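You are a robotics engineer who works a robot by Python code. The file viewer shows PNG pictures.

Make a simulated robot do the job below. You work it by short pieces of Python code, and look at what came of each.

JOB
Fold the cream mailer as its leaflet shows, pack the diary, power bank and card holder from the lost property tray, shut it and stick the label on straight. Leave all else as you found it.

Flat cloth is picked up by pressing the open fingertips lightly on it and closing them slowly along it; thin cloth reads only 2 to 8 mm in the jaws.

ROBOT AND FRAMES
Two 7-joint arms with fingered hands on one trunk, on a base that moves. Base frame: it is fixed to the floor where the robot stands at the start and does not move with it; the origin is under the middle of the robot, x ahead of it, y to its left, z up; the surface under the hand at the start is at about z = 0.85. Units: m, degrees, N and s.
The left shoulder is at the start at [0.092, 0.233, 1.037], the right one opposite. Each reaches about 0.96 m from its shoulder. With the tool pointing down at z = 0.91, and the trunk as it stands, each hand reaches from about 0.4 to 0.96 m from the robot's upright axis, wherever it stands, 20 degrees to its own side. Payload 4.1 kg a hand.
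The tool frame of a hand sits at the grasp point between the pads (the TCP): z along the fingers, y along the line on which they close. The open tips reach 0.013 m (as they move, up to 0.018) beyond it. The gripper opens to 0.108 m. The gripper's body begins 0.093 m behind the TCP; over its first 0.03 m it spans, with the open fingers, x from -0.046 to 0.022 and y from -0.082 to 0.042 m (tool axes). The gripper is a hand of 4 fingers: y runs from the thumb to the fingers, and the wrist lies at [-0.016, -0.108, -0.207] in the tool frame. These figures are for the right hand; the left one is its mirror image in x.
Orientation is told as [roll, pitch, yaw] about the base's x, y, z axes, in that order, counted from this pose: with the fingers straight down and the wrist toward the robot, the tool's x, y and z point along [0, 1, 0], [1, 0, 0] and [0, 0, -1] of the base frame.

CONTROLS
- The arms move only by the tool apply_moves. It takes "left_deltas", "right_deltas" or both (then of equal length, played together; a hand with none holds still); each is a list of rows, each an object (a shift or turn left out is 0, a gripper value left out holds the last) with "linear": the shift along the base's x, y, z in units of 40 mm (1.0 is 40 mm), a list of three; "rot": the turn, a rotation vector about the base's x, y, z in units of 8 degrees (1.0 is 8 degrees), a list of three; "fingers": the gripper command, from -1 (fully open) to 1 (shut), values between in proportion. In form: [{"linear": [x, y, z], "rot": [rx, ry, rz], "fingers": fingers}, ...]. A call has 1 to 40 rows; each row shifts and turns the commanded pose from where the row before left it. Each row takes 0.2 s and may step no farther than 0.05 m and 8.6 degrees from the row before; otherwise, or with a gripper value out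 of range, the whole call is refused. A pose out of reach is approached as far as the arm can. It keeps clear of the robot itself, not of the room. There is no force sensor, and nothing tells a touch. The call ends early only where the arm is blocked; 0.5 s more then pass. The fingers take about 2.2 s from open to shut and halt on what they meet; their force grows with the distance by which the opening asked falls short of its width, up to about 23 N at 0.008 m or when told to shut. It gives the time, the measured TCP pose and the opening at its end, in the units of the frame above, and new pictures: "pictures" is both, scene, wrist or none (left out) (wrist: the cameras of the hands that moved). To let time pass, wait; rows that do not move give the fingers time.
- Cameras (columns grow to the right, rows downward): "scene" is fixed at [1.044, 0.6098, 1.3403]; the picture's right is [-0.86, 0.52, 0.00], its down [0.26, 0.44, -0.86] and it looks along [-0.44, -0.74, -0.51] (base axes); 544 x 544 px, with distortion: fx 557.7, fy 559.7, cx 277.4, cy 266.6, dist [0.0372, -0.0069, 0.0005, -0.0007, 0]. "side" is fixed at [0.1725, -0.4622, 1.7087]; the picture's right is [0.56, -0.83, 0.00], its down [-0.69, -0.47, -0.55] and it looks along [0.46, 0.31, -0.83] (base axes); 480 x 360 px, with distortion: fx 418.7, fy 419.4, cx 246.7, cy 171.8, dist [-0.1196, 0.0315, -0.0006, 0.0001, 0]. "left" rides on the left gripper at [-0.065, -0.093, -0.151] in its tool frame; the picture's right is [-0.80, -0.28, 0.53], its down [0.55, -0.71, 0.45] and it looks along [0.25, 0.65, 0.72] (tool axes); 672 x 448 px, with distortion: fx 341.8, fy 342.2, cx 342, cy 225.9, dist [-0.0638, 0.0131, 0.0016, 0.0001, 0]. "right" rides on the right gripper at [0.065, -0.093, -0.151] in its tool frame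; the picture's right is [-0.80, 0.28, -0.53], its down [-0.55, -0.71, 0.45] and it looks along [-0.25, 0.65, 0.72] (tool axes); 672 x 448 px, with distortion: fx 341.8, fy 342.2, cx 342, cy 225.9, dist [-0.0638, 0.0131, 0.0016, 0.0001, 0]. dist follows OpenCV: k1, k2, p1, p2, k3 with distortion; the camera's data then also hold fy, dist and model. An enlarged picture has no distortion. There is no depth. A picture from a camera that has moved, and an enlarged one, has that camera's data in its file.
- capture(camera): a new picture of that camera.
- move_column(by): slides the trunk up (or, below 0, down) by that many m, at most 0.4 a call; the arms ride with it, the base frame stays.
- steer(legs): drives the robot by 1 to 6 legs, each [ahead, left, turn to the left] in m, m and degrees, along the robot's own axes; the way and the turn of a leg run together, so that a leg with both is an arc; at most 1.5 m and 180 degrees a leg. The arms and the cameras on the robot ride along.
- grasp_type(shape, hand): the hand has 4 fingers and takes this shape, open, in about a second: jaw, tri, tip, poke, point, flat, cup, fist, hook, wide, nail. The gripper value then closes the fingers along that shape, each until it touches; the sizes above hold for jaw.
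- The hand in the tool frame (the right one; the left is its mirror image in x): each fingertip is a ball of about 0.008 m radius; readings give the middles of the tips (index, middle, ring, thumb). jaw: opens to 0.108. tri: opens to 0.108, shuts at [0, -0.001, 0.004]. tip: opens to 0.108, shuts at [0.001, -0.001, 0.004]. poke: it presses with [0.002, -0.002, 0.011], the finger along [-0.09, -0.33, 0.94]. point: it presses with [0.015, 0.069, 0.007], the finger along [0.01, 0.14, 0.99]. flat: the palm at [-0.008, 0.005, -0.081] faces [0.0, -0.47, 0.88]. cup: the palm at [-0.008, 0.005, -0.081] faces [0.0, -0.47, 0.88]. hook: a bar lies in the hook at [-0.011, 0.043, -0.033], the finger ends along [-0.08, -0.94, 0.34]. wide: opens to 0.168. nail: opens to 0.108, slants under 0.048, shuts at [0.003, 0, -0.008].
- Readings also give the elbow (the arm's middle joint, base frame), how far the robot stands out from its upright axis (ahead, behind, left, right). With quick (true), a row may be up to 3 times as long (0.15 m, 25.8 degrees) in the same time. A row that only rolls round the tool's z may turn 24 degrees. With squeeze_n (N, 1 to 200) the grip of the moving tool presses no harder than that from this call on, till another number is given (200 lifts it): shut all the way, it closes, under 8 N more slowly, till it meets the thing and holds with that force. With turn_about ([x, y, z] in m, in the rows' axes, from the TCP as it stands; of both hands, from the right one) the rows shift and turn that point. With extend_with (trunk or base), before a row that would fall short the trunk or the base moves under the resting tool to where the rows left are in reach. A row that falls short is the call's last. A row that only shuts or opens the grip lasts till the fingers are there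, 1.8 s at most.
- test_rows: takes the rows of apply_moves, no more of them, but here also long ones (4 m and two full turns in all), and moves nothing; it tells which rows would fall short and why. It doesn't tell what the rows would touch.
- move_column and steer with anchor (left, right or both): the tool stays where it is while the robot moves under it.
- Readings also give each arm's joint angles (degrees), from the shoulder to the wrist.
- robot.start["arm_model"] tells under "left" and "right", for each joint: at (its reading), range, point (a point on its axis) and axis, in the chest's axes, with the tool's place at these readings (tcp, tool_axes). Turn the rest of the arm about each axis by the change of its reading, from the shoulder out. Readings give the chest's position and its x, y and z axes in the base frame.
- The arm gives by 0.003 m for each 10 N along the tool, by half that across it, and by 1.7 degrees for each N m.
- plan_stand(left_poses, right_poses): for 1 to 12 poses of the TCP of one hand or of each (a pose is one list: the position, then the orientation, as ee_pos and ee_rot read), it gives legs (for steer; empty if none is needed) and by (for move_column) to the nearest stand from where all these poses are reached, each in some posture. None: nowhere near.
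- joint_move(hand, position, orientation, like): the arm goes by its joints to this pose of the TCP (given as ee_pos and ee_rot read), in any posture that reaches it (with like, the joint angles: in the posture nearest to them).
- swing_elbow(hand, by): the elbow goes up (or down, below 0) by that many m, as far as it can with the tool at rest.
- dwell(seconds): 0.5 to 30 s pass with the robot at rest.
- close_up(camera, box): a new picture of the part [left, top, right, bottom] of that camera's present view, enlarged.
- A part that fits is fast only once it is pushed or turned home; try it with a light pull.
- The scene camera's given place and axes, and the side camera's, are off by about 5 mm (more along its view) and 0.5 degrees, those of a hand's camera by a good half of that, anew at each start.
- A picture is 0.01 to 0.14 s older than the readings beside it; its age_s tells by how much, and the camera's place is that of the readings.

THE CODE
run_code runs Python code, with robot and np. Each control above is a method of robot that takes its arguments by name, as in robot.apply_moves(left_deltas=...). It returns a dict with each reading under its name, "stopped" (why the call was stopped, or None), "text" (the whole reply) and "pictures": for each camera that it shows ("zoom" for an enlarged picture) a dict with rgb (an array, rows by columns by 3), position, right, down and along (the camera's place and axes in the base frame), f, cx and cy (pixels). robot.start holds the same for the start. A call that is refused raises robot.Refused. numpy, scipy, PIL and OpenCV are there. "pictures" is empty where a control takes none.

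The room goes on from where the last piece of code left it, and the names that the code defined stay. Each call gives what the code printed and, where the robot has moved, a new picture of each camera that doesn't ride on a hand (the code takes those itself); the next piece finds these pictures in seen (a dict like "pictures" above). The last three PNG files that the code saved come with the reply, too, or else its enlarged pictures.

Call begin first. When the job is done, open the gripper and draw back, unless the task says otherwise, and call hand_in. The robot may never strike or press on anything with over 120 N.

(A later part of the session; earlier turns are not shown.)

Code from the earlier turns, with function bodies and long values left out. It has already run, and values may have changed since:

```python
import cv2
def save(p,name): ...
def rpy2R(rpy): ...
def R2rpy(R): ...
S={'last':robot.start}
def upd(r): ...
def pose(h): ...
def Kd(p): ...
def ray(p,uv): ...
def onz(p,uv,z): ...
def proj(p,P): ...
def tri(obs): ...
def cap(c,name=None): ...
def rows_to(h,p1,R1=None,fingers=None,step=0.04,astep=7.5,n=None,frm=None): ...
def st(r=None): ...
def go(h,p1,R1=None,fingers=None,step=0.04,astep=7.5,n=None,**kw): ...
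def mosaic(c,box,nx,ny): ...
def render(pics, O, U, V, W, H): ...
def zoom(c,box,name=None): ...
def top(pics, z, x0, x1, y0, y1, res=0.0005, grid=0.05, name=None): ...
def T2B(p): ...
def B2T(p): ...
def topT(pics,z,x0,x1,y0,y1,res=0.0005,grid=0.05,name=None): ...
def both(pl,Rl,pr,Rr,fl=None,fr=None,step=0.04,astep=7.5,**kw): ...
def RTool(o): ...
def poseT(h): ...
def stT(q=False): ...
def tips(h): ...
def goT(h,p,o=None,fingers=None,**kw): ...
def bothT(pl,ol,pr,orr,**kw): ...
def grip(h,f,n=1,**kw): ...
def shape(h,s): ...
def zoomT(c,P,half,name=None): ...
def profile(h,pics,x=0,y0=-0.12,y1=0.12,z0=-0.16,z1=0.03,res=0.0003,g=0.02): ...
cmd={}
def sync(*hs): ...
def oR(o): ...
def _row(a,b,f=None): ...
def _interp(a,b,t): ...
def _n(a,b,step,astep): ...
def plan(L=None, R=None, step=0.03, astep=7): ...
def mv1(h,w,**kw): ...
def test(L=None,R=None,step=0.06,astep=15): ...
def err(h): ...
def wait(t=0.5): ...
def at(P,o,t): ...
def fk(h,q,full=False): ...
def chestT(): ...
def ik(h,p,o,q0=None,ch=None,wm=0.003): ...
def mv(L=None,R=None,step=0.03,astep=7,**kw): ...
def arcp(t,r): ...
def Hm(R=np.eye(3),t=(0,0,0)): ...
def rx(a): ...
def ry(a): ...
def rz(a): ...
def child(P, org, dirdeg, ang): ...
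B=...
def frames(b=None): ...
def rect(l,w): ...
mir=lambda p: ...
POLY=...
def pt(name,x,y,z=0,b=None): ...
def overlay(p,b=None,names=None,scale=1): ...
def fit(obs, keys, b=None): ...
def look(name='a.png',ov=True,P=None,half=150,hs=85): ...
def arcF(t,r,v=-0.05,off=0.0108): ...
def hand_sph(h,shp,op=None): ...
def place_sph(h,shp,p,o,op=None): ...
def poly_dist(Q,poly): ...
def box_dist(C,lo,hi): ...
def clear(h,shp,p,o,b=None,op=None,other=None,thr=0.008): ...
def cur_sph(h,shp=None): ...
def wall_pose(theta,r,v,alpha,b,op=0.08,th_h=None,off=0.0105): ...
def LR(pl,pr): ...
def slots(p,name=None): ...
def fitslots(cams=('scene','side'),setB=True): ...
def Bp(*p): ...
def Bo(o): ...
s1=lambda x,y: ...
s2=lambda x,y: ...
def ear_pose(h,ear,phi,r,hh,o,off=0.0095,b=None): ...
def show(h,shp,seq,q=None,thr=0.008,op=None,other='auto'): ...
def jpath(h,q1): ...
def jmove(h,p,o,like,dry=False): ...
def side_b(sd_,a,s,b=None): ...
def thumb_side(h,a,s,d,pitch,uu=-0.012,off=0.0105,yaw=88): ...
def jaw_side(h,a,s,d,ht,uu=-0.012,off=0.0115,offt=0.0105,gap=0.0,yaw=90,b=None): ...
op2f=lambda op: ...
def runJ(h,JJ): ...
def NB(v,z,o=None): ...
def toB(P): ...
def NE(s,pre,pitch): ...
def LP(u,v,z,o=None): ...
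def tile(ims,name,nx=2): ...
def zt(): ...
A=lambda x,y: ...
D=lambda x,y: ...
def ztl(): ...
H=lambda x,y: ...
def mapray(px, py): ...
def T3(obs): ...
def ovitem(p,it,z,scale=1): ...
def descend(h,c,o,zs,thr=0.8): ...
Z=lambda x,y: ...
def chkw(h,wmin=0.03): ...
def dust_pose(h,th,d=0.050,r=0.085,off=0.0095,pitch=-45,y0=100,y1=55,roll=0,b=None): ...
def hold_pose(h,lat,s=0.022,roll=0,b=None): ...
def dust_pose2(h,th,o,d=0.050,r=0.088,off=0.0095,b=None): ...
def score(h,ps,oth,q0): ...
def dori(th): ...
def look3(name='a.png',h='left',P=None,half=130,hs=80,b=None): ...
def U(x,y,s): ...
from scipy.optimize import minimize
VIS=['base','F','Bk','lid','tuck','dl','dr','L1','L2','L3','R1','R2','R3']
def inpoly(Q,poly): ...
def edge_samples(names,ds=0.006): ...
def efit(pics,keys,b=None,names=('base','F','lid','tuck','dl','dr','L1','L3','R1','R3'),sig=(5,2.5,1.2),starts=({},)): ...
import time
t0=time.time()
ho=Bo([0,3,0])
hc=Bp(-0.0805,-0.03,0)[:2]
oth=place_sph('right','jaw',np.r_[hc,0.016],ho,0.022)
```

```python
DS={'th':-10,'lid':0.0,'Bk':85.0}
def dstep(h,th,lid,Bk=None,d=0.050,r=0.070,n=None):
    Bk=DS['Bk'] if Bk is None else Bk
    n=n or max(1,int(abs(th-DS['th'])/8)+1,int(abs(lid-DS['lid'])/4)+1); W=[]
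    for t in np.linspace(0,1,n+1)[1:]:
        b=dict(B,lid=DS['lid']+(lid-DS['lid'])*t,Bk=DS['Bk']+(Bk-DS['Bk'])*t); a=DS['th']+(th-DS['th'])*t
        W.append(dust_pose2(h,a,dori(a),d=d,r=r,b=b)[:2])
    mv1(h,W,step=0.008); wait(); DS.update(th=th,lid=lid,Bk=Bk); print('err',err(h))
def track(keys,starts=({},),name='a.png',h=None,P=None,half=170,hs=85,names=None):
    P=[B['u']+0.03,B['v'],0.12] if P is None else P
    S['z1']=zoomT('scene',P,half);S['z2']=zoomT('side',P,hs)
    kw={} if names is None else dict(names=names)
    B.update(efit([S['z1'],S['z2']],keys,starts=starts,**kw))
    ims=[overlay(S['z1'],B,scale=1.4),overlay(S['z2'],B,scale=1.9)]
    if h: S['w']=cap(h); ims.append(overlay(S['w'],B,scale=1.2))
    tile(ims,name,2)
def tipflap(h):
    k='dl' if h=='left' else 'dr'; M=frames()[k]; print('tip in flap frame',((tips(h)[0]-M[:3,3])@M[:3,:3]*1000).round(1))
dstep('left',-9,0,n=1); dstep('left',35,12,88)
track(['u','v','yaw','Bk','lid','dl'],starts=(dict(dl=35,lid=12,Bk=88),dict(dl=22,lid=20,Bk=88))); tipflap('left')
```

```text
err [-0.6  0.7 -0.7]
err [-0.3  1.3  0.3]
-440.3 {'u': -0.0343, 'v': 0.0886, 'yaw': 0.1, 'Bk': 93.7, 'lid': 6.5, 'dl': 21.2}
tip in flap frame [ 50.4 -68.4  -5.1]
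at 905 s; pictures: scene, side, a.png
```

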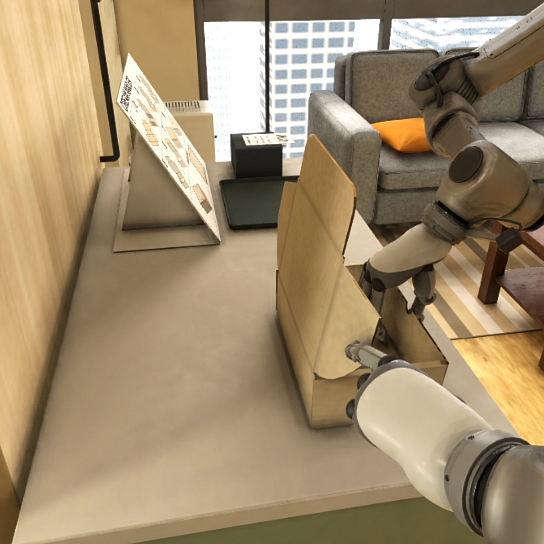

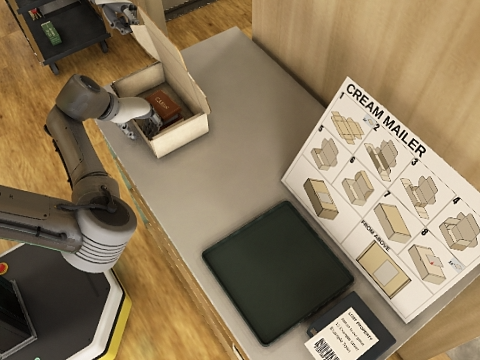

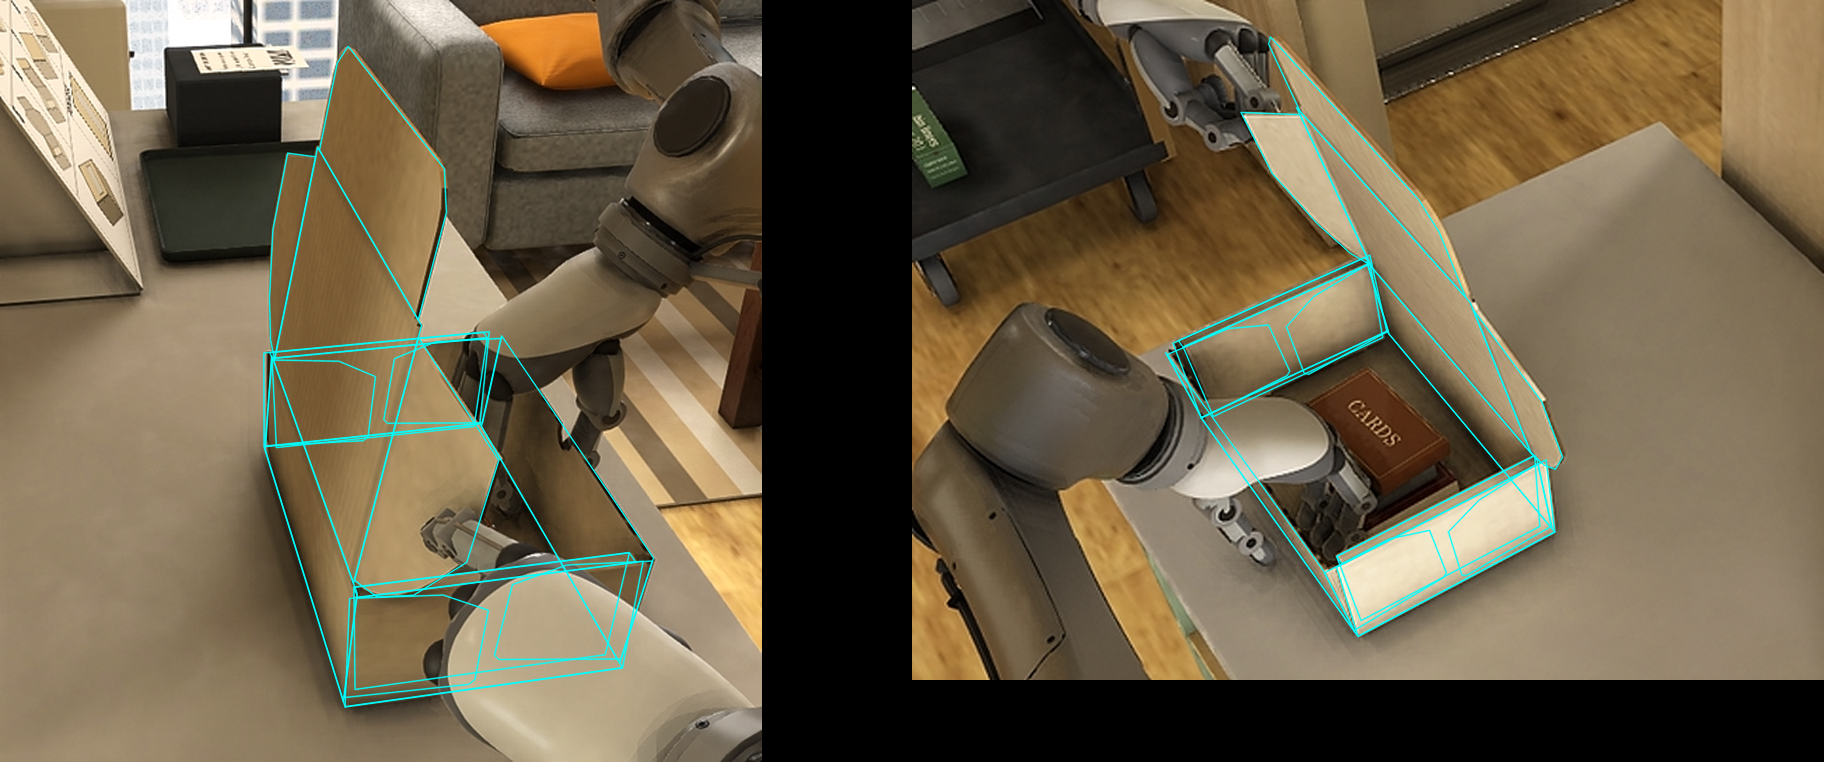

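```python
DS.update(th=26,lid=6.5,Bk=93.7)
dstep('left',70,5,93)
track(['Bk','lid','dl'],starts=(dict(dl=65,lid=5,Bk=93),dict(dl=50,lid=10,Bk=94)),h='left'); tipflap('left')
```

```text
err [-0.6  2.2 -1.6]
-427.7 {'Bk': 92.0, 'lid': 8.3, 'dl': 65.8}
tip in flap frame [ 51.6 -69.5  -9. ]
at 907 s; pictures: scene, side, a.png
```

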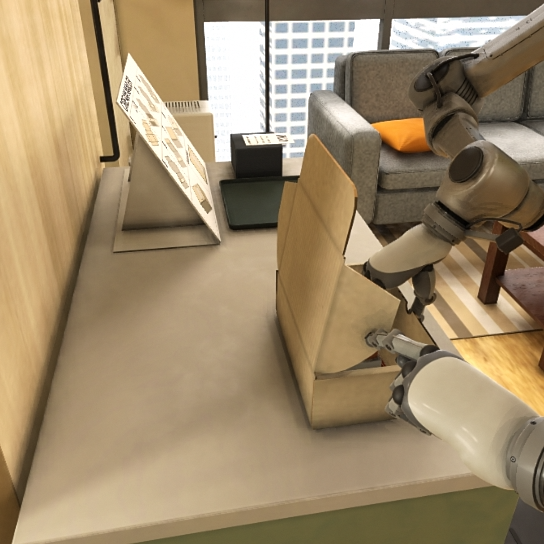

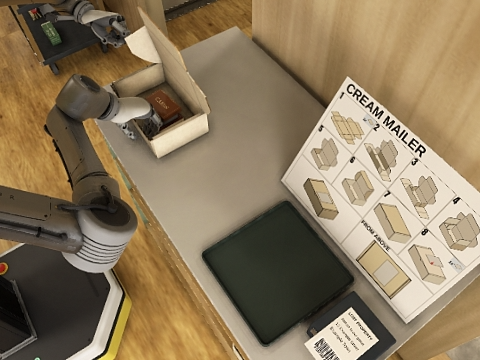

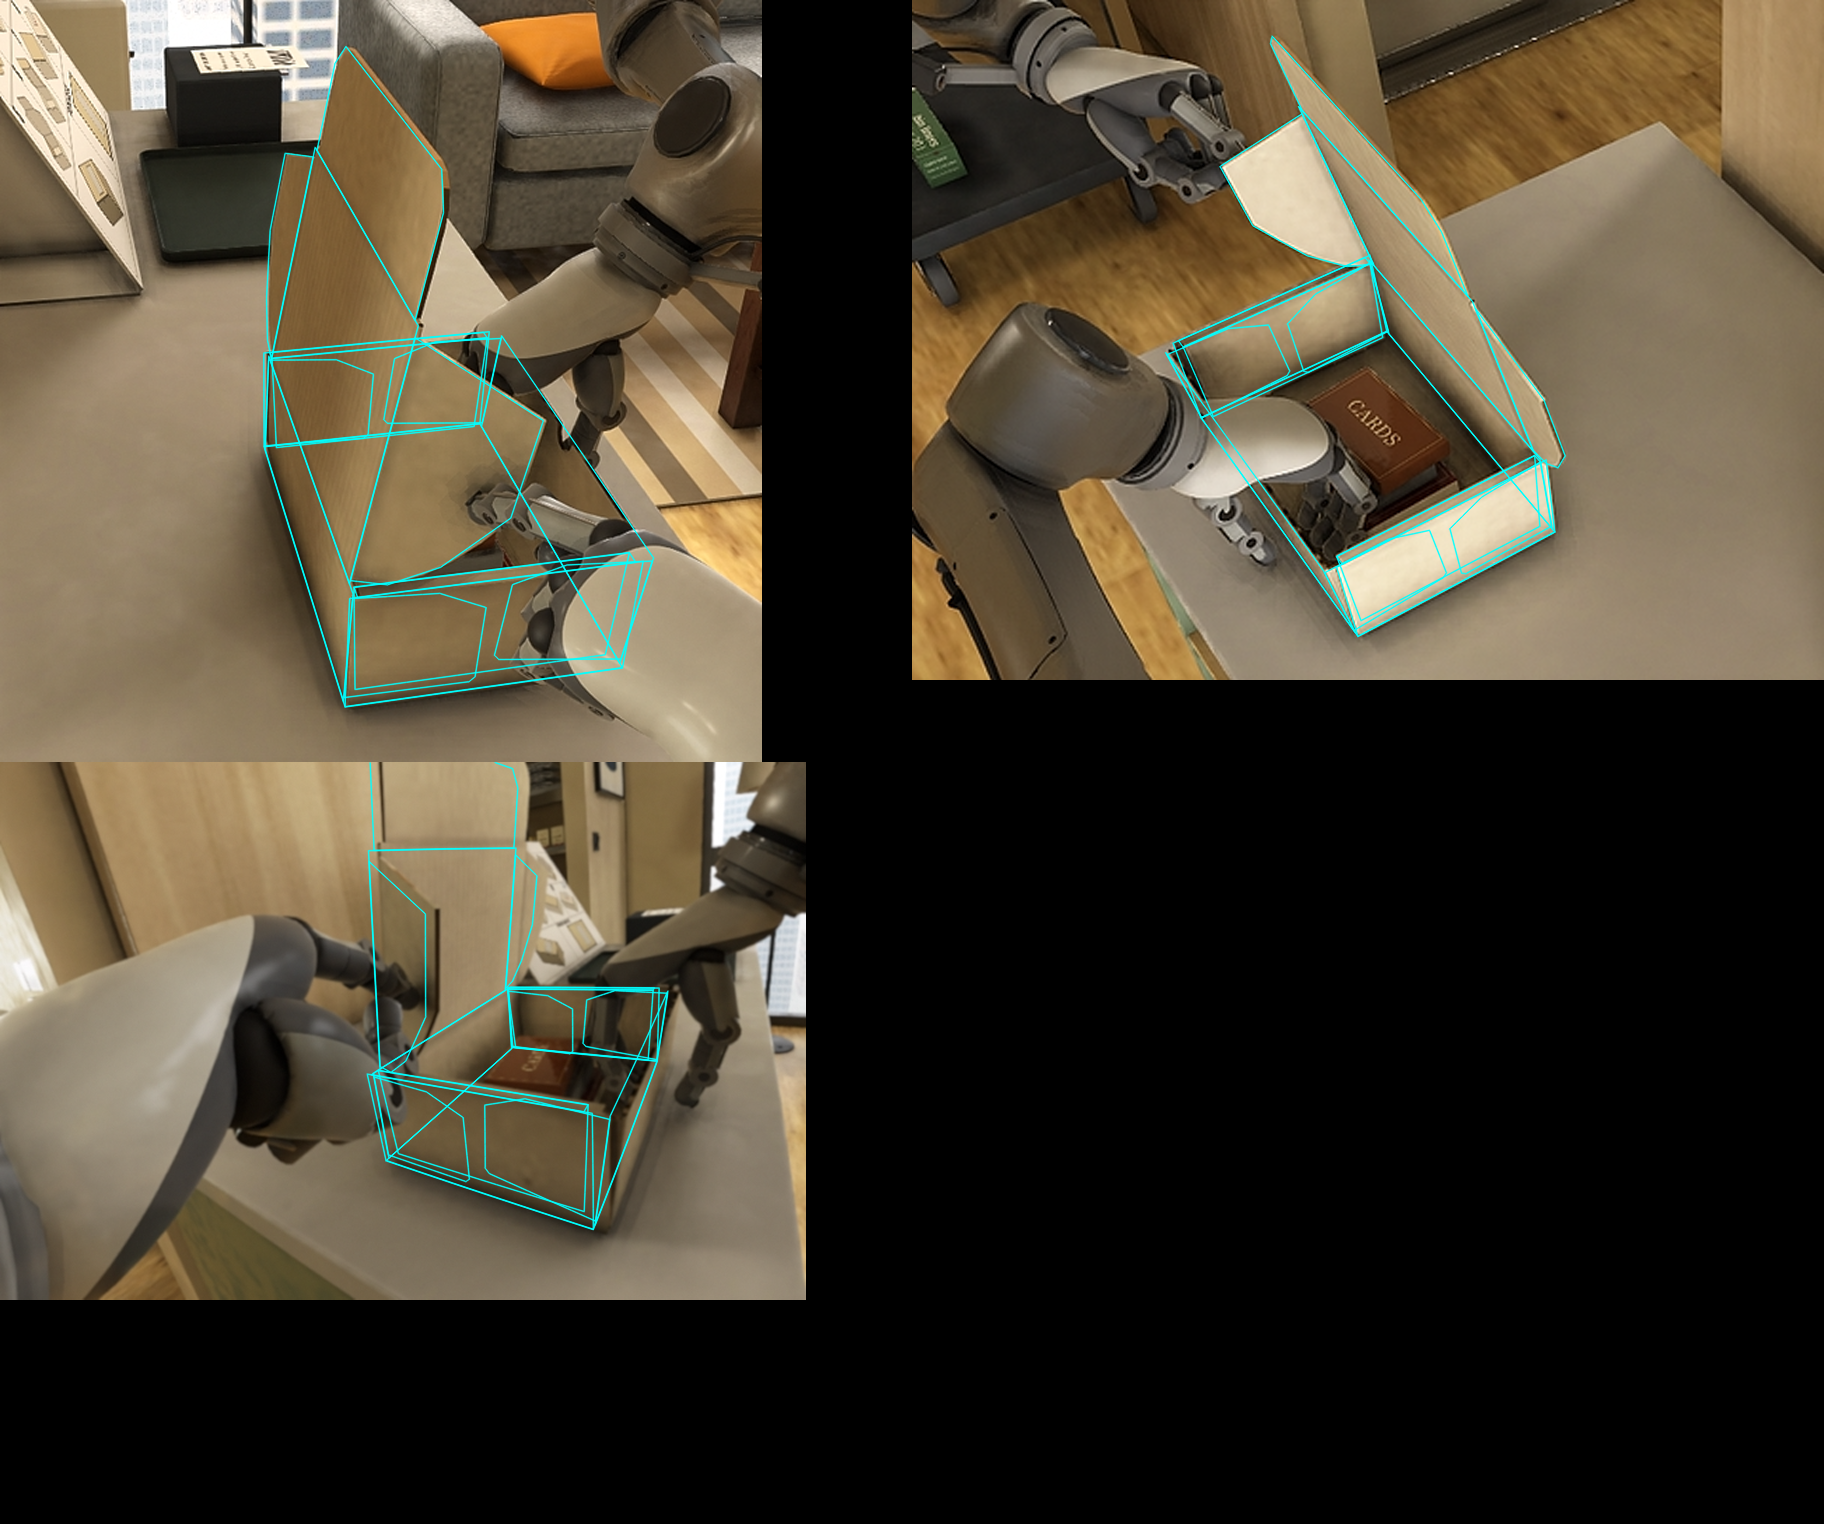

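```python
DS.update(th=67,lid=8,Bk=92)
dstep('left',100,4,90)
track(['Bk','lid','dl'],starts=(dict(dl=98,lid=4,Bk=90),)); tipflap('left')
dstep('left',128,0,87)
track(['u','v','yaw','Bk','lid','dl'],starts=(dict(dl=126,lid=0,Bk=87),dict(dl=118,lid=-5,Bk=85)),h='left'); tipflap('left')
```

```text
err [ 0.6  2.  -0.4]
-412.7 {'Bk': 93.2, 'lid': 1.2, 'dl': 97.1}
tip in flap frame [ 44.6 -68.9  -9.8]
err [-1.8  1.  -1. ]
-426.4 {'u': -0.0332, 'v': 0.0891, 'yaw': -0.1, 'Bk': 90.7, 'lid': -3.4, 'dl': 129.8}
tip in flap frame [ 48.  -69.3 -10.2]
at 911 s; pictures: scene, side, a.png
```

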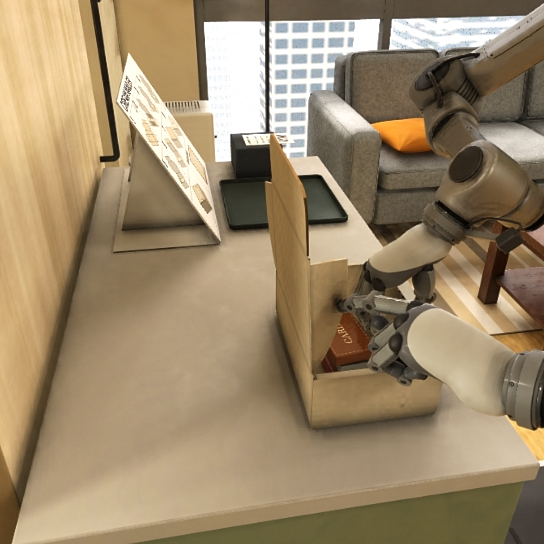

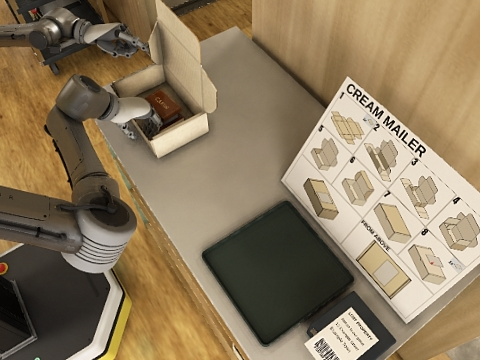

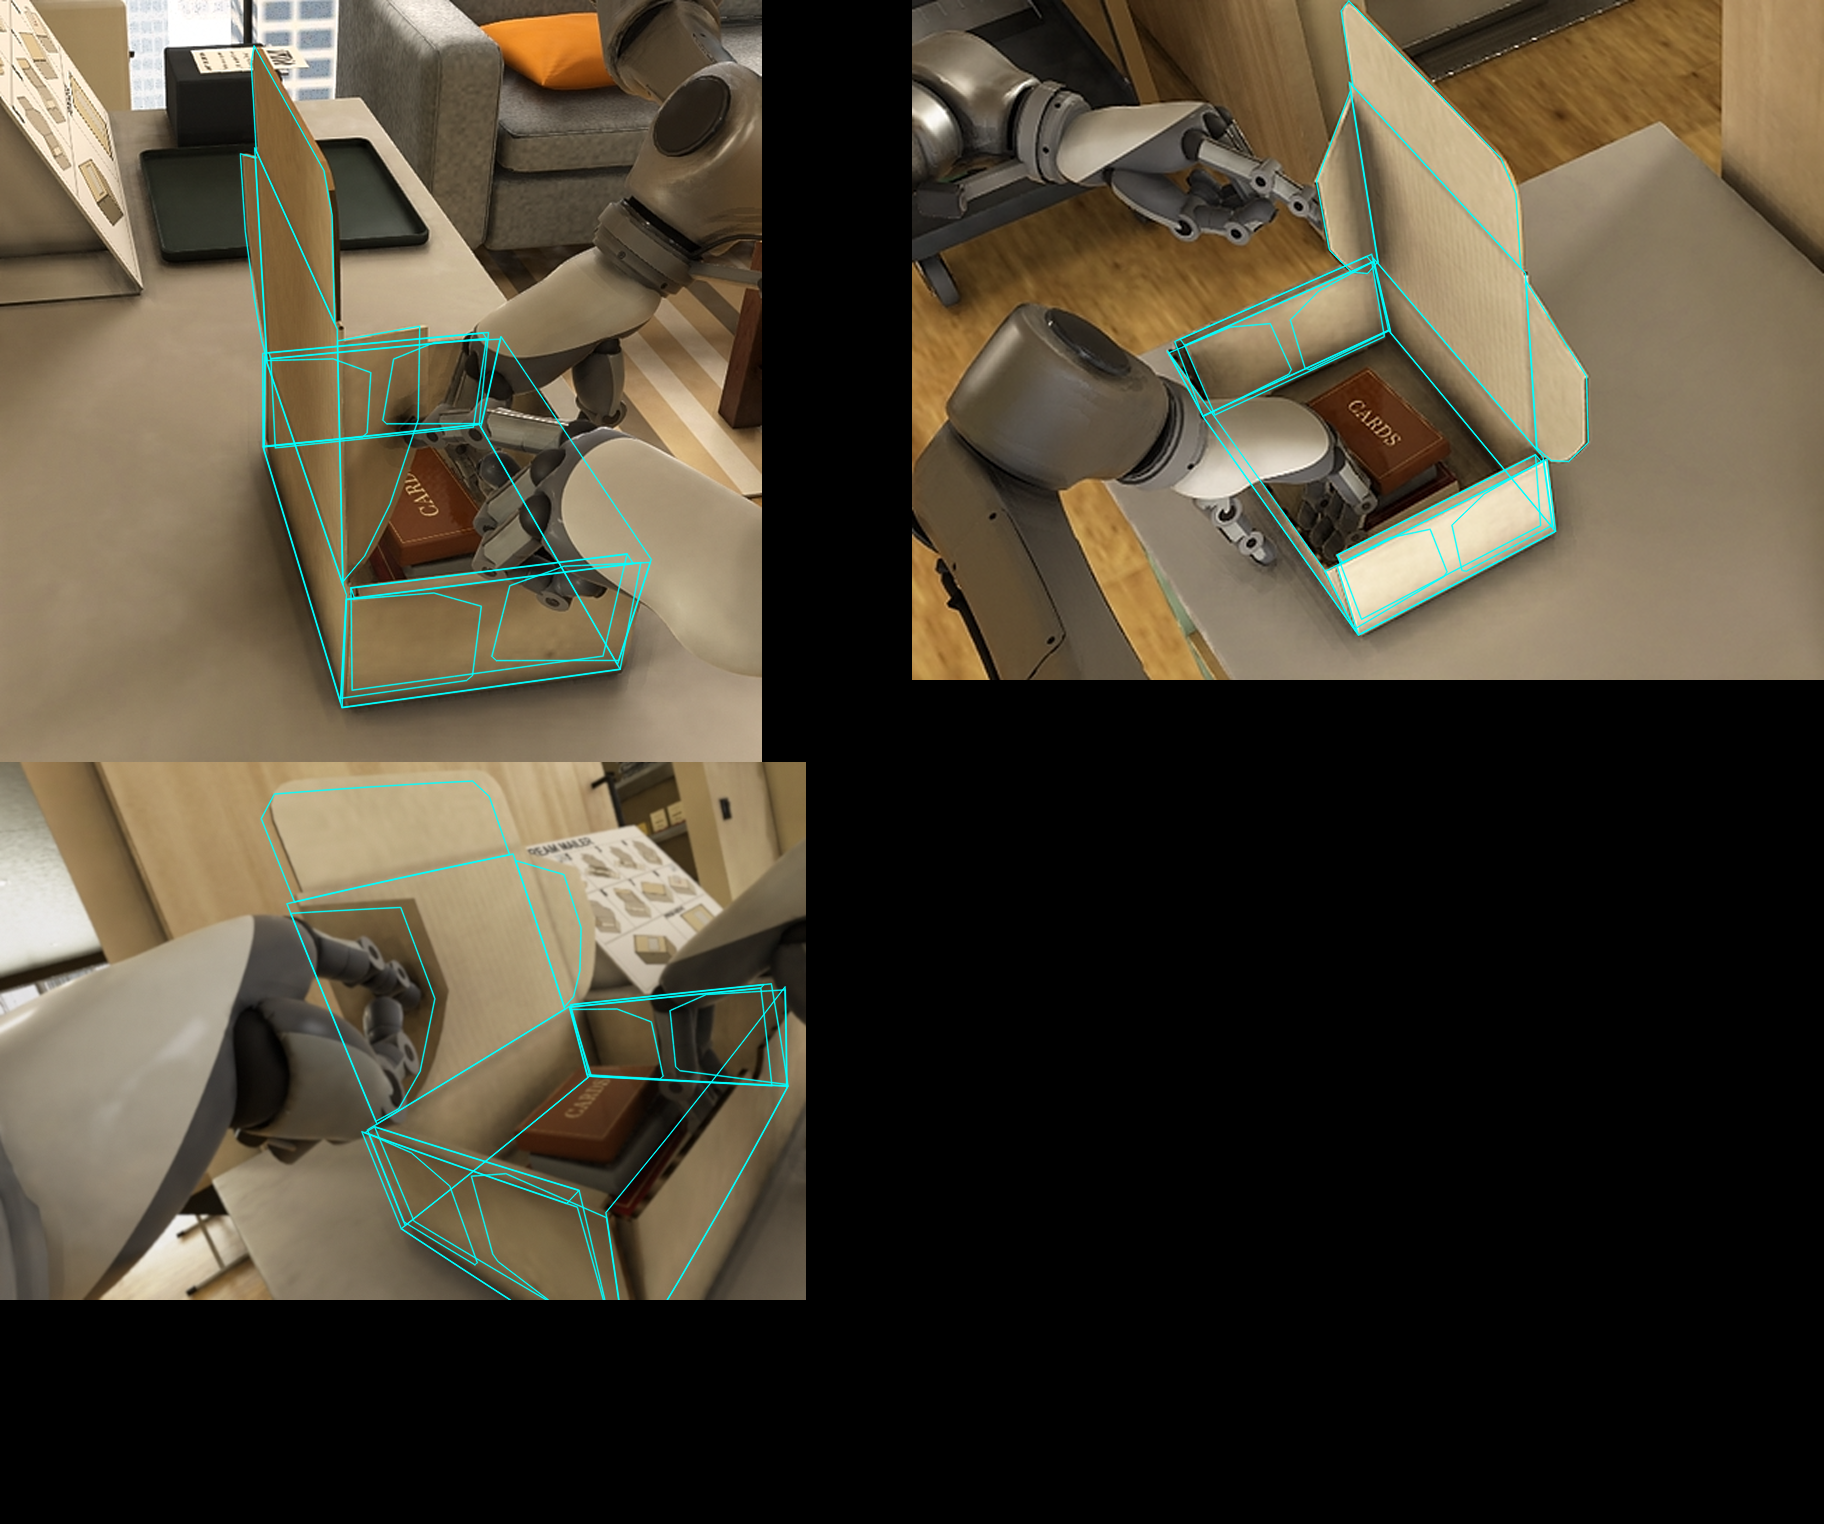

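```python
dstep('left',62,1,88)
track(['u','v','yaw','Bk','lid','dl'],starts=(dict(dl=88,lid=0,Bk=88),dict(dl=75,lid=0,Bk=88)),h='left'); tipflap('left')
```

```text
err [ 1.   0.5 -2.5]
-455.7 {'u': -0.0341, 'v': 0.0888, 'yaw': 0.1, 'Bk': 89.4, 'lid': -1.8, 'dl': 89.3}
tip in flap frame [ 37.6 -66.8 -31.6]
at 915 s; pictures: scene, side, a.png
```

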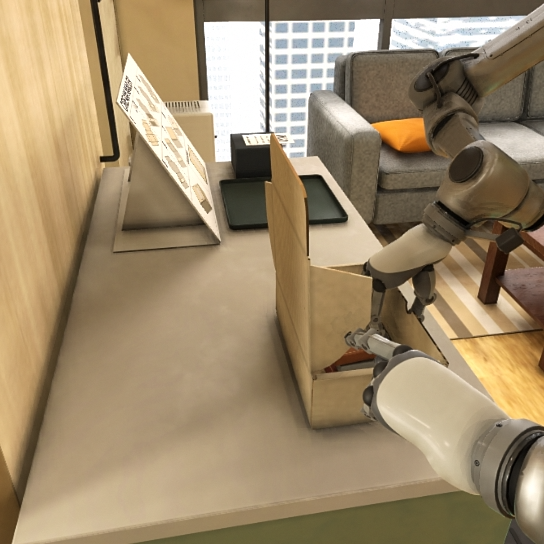

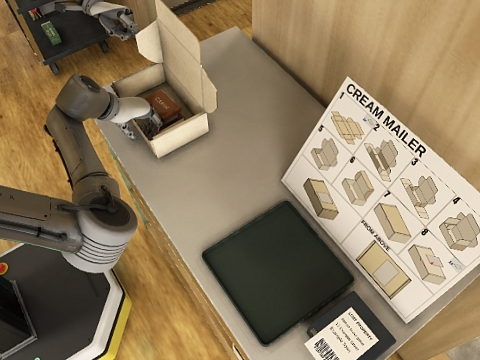

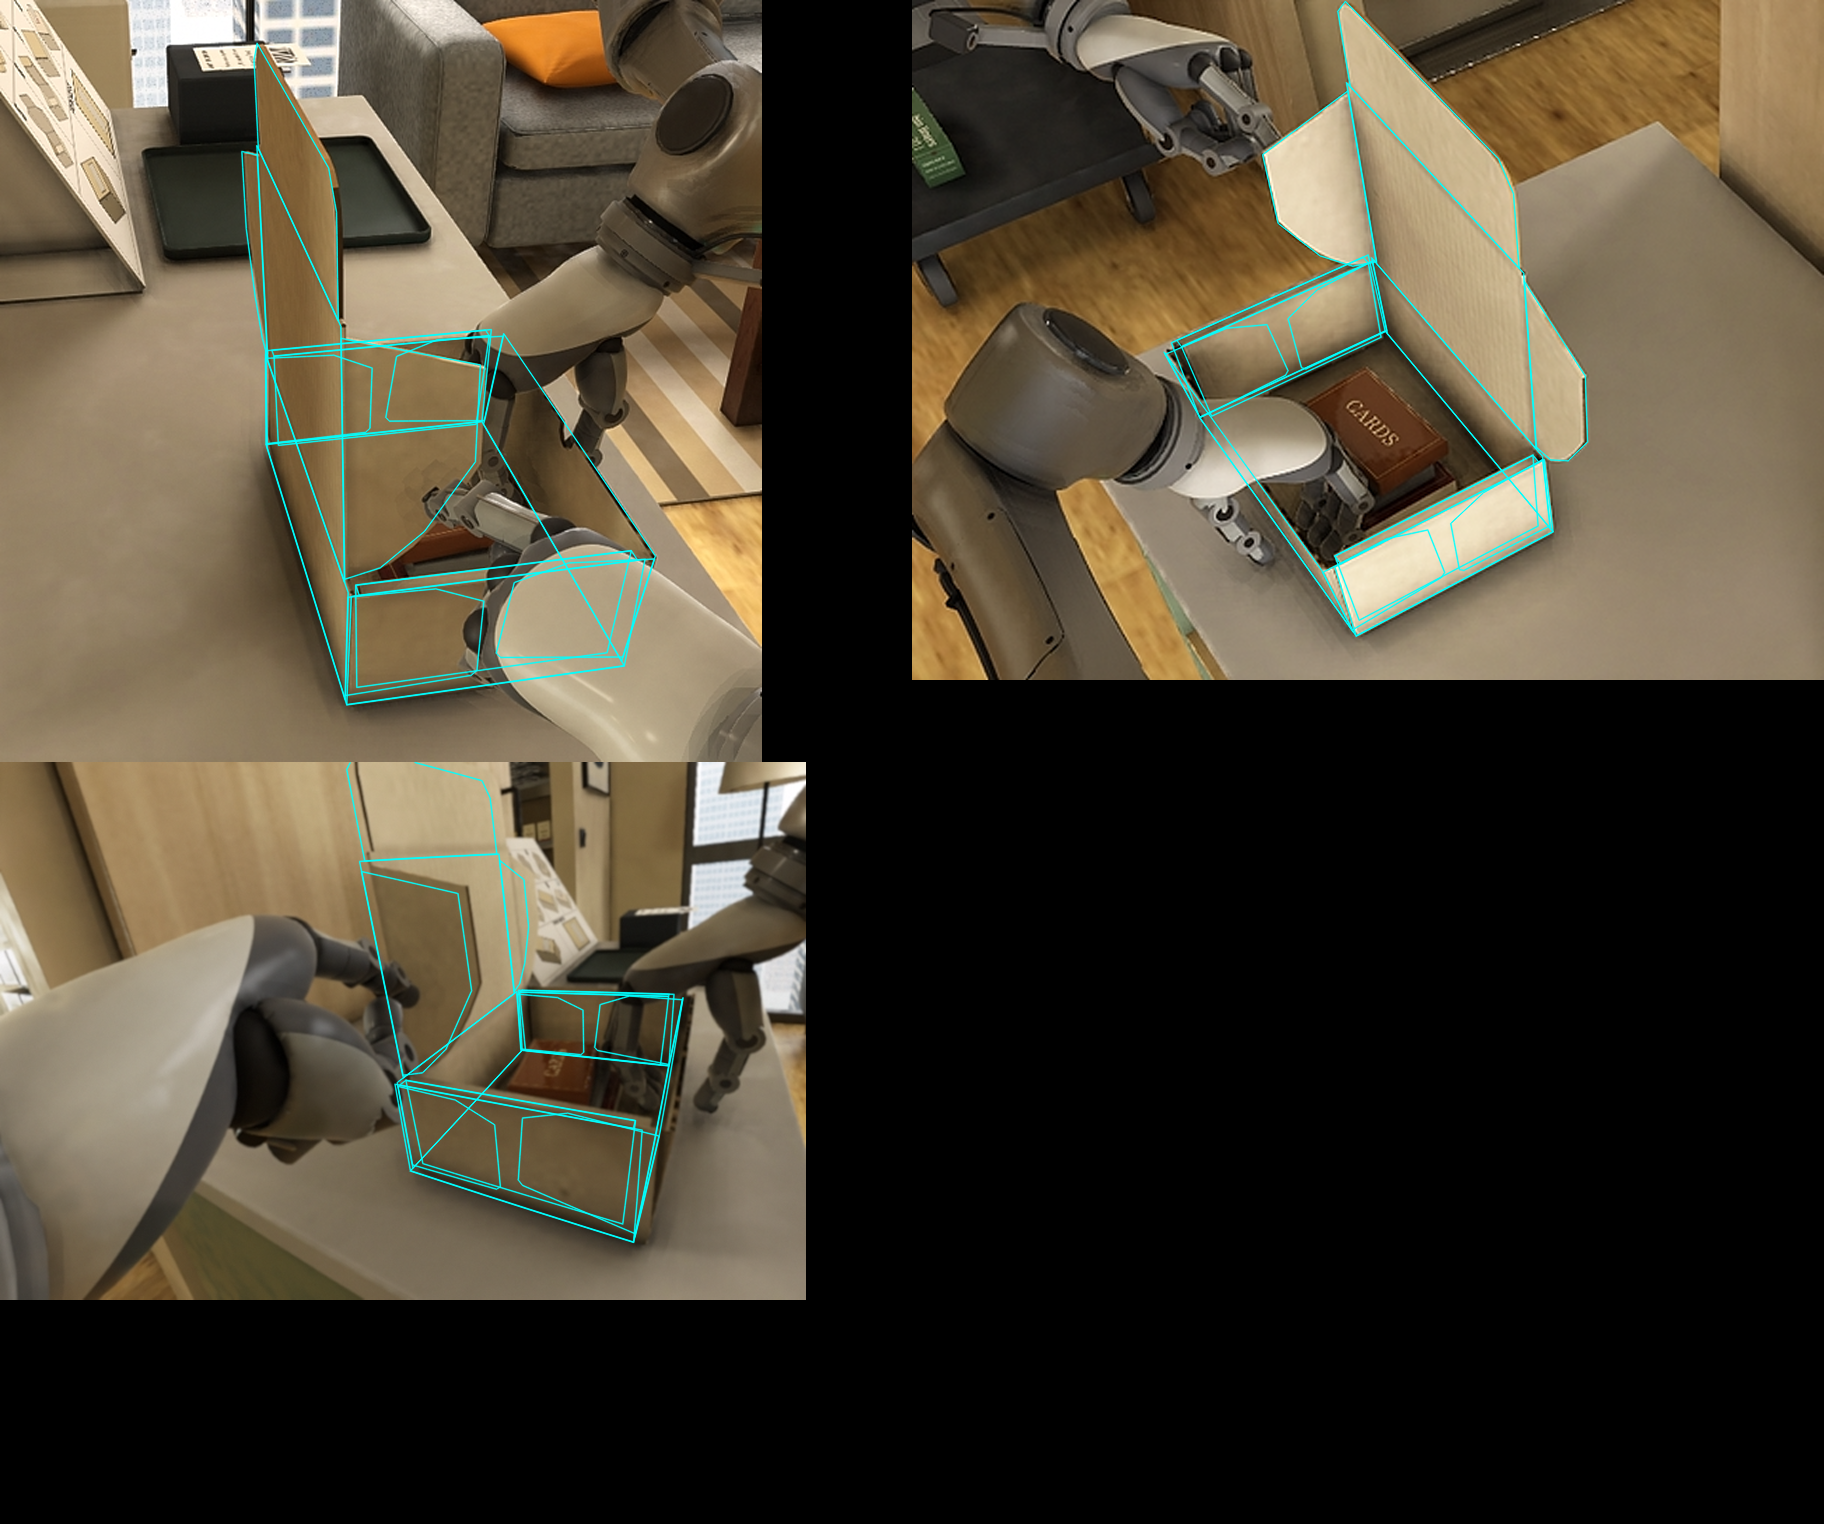

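```python
pL=cmd['left'][0]
mv(L=[(pL+[-0.03,0.06,0.03],None)],step=0.02)
mv(R=[(np.r_[hc,0.03],ho),(np.r_[hc+[-0.004,0],0.11],ho)],step=0.015)
mv(R=[([-0.10,-0.17,0.17],[10,0,20])],L=[([-0.12,0.27,0.15],[0,0,-15])],step=0.03); wait()
shape('left','jaw'); shape('right','point'); grip('left',op2f(0.022),1); grip('right',-1,1); wait()
hc=Bp(-0.0805,0.03,0)[:2]; ho=Bo([0,3,0])
mv(L=[(np.r_[hc+[-0.004,0],0.13],ho),(np.r_[hc+[-0.004,0],0.10],ho)],step=0.03); wait(); stT(1)
print(tips('right'), S['last']['right_width'])
track(['u','v','yaw','Bk','lid','dl'],h='left')
```

```text
left [-0.1162  0.1199  0.0999] [0.2 3.2 0.2] w 0.0212 jaw ('q', [42.4, 26.0, -66.9, 117.5, 15.3, -98.8, 82.3], 'el', array([-0.31,  0.46,  0.23]))
right [-0.1008 -0.1708  0.1697] [10.1 -0.1 19.7] w 0.0 point ('q', [40.8, 79.3, -62.2, 128.0, 47.3, -41.9, 55.9], 'el', array([-0.43, -0.48,  0.44]))
[[-0.042  -0.1341  0.1721]
 [-0.101  -0.1937  0.2271]
 [-0.097  -0.2109  0.2314]
 [-0.0699 -0.1544  0.2009]] 0.0
-411.4 {'u': -0.0347, 'v': 0.089, 'yaw': 0.0, 'Bk': 88.7, 'lid': -1.1, 'dl': 84.7}
at 931 s; pictures: scene, side, a.png
```

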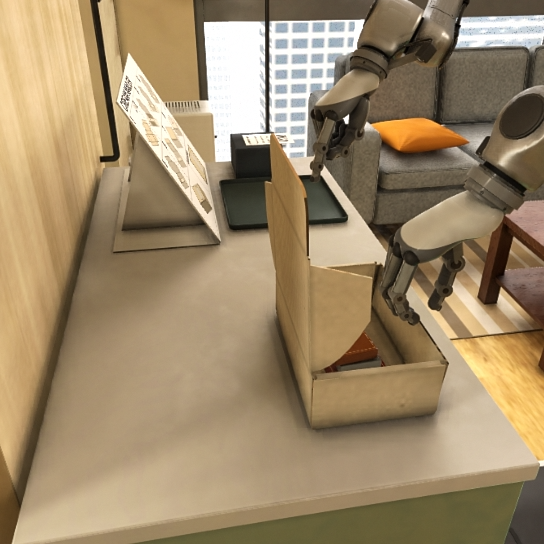

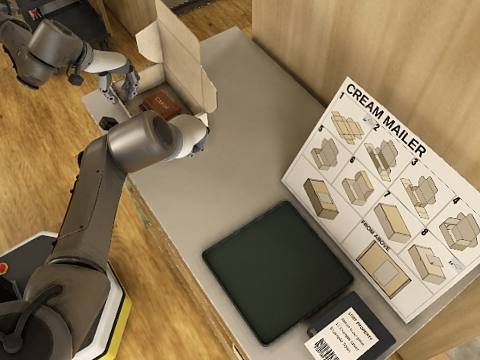

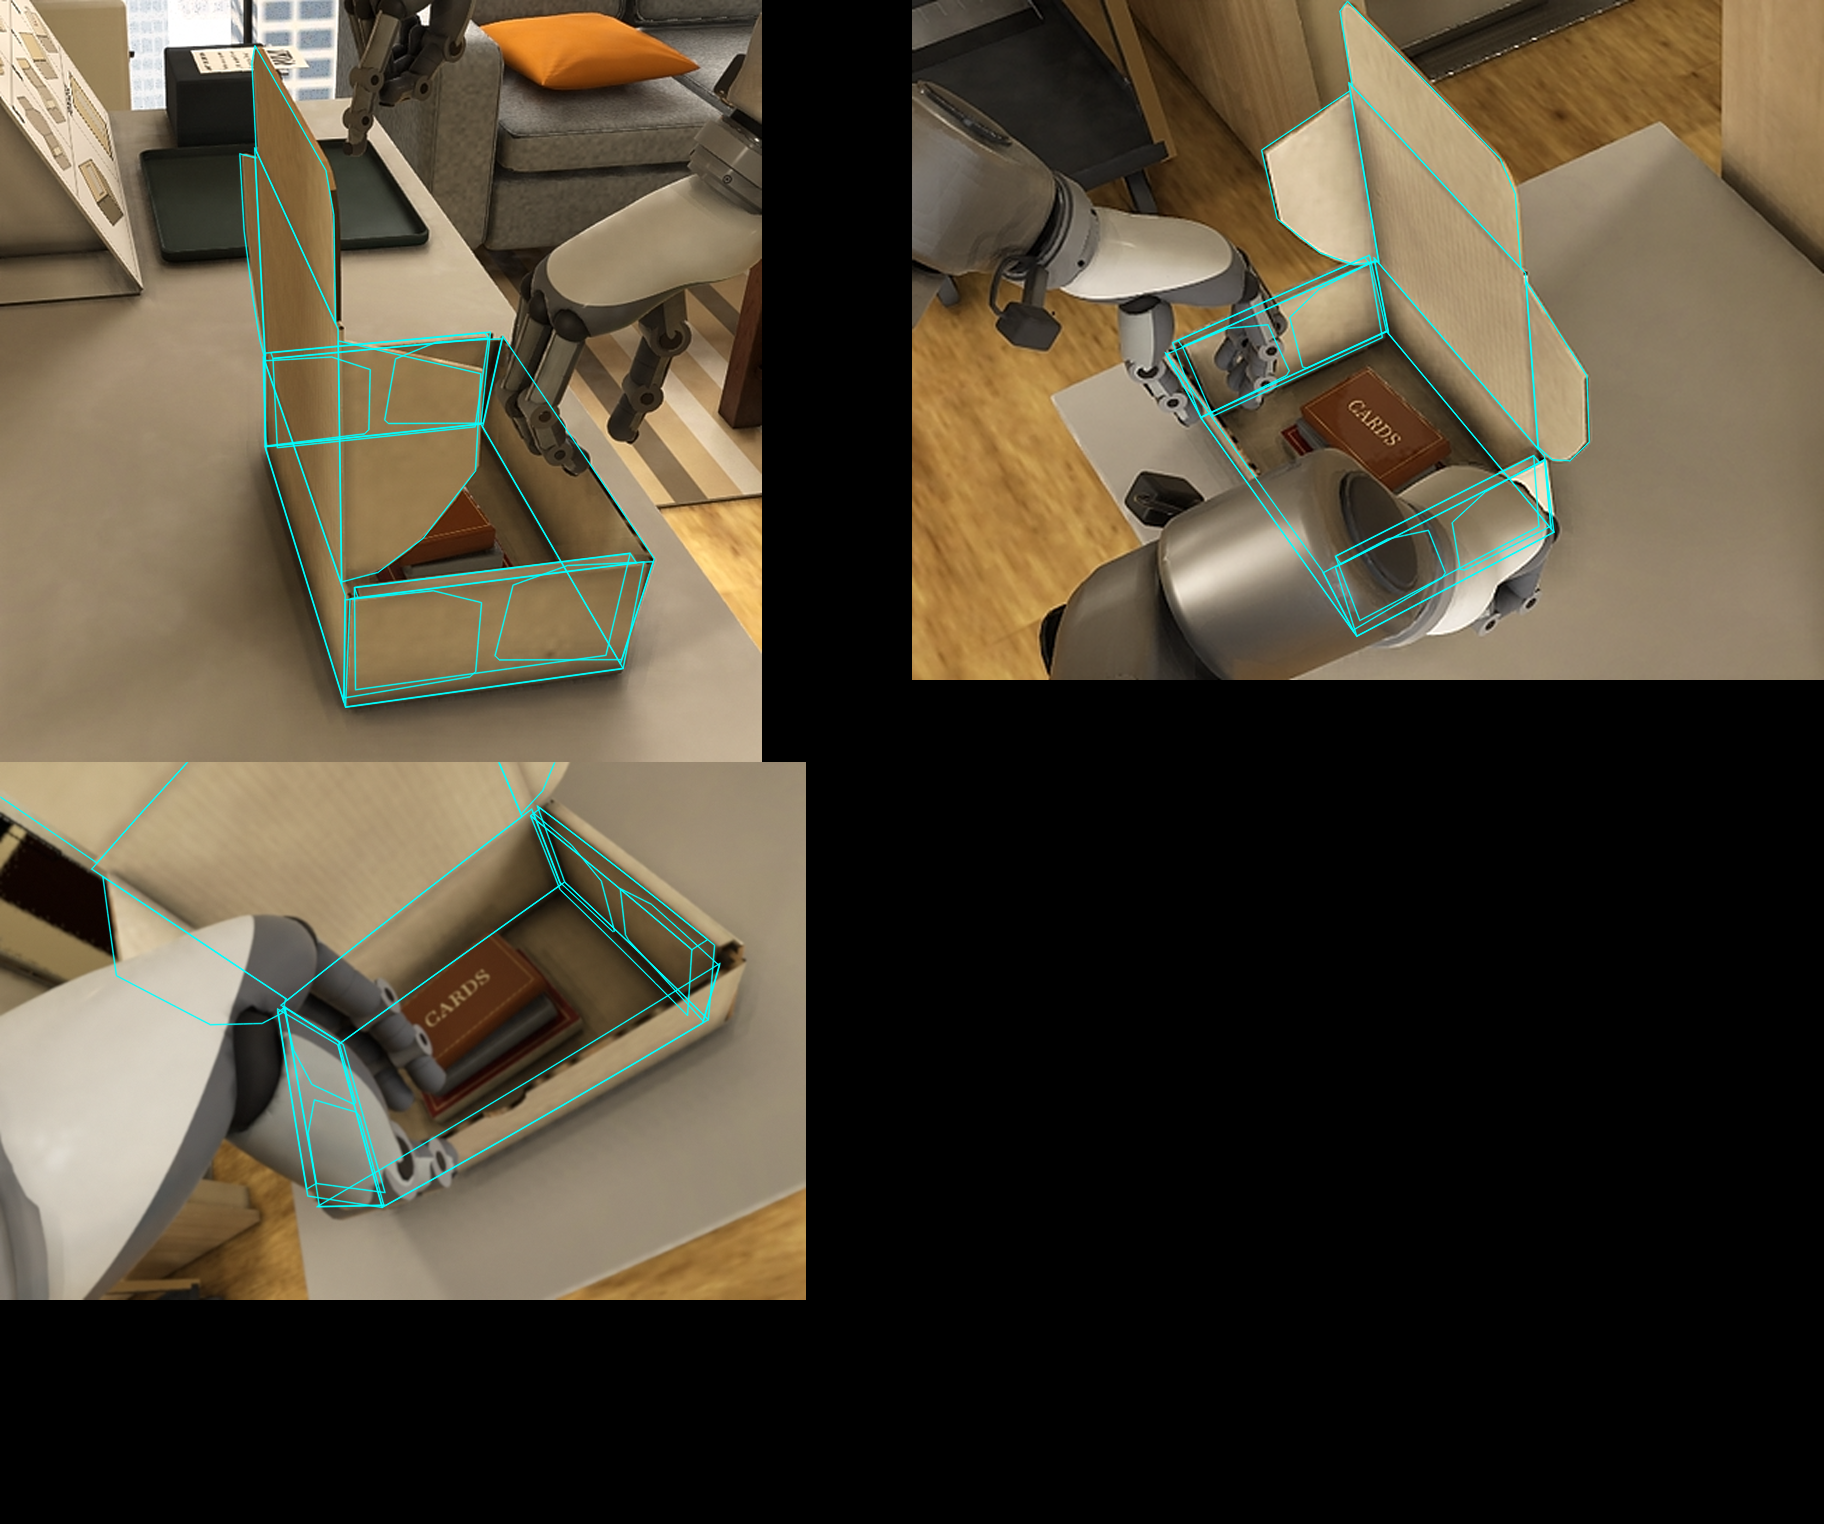

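```python
mv(L=[(np.r_[hc+[-0.003,0],0.06],ho),(np.r_[hc,0.025],ho)],step=0.012); wait()
z=descend('left',hc,ho,(0.018,0.015,0.013,0.0115),thr=3.5)
oth=cur_sph('left')
p0=dust_pose2('right',-9,dori(0),r=0.07)
seq=[(p0[0]+np.array(d),p0[1],B) for d in ([-0.05,-0.11,0.05],[0.005,-0.07,0.02],[0.005,-0.04,0.01],[0.002,-0.02,0.0],[0,0,0])]
show('right','point',seq+[dust_pose2('right',th,dori(th),r=0.07) for th in (45,90,130)],other=oth,thr=0.02)
test(None,[(s[0],s[1]) for s in seq]+[dust_pose2('right',th,dori(th),r=0.07)[:2] for th in (20,45,70,90,110,135)])
```

```text
0.018 [-0.1  0.1  1.7] [0.0143 0.0144 0.019  0.0175]
0.015 [ 1.1 -1.   1.3] [0.0116 0.0096 0.0155 0.0141]
0.013 [ 1.1 -0.2  2.9] [0.0103 0.0113 0.0152 0.0136]
0.0115 [ 0.9 -0.4  6.5] [0.0131 0.0136 0.0173 0.0157]
0 [-0.02  -0.233  0.173] ik 0.0 28 {}
1 [ 0.035 -0.193  0.143] ik 0.0 24 {}
2 [ 0.035 -0.163  0.133] ik 0.0 28 {}
3 [ 0.032 -0.143  0.123] ik 0.0 31 {'dr:iT': 10, 'dr:i2': 12}
4 [ 0.03  -0.123  0.123] ik 0.0 33 {'dr:iT': 7, 'dr:i2': 9, 'dr:i1': 15, 'dr:tT': 17, 'dr:t2': 20}
5 [-0.015 -0.11   0.11 ] ik 0.0 45 {'dr:iT': 0, 'dr:i2': 2, 'dr:i1': 14}
6 [-0.039 -0.068  0.102] ik 0.0 45 {'dr:iT': 0, 'dr:i2': 3, 'dr:i1': 18}
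7 [-0.034 -0.03   0.099] ik 0.0 37 {'dr:iT': 0, 'dr:i2': 3, 'dr:i1': 19}
15 rows: every row is in reach
right fingertips at the last pose, as now bent (base frame): [[0.668, 0.065, 0.995], [0.587, 0.006, 0.984], [0.588, -0.012, 0.983], [0.628, 0.044, 0.995]]
at 938 s; pictures: scene, side
```

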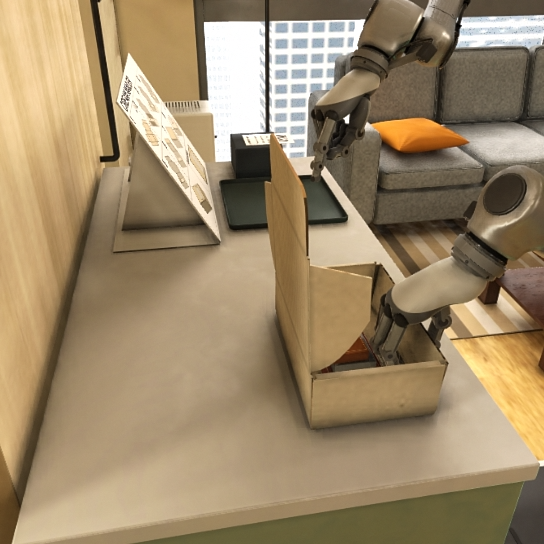

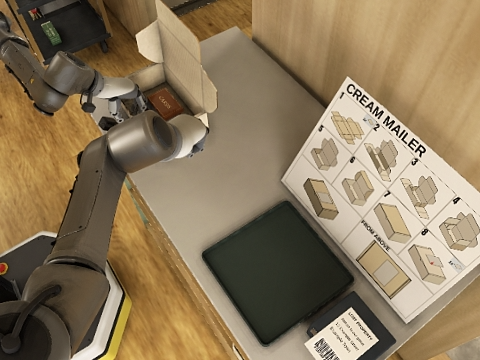

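```python
mv(R=[(s[0],s[1]) for s in seq[:3]],step=0.03); mv(R=[(s[0],s[1]) for s in seq[3:]],step=0.01); wait(); print(err('right'))
DS.update(th=-9,lid=B['lid'],Bk=B['Bk'])
dstep('right',26,6.5,93)
track(['Bk','lid','dr'],starts=(dict(dr=22,lid=7,Bk=93),)); tipflap('right')
dstep('right',67,7,92)
track(['u','v','yaw','Bk','lid','dl','dr'],starts=(dict(dr=65,lid=8,Bk=92),),h='right'); tipflap('right')
```

```text
[ 0.  -1.9 -1.1]
err [-0.4  0.7 -0.9]
-429.0 {'Bk': 92.0, 'lid': 9.4, 'dr': 16.8}
tip in flap frame [49.3 69.1 -2.2]
err [-1.1 -1.1 -1.4]
-404.1 {'u': -0.0344, 'v': 0.0891, 'yaw': 0.0, 'Bk': 92.4, 'lid': 9.4, 'dl': 86.5, 'dr': 61.9}
tip in flap frame [49.7 71.1 -7.3]
at 948 s; pictures: scene, side, a.png
```

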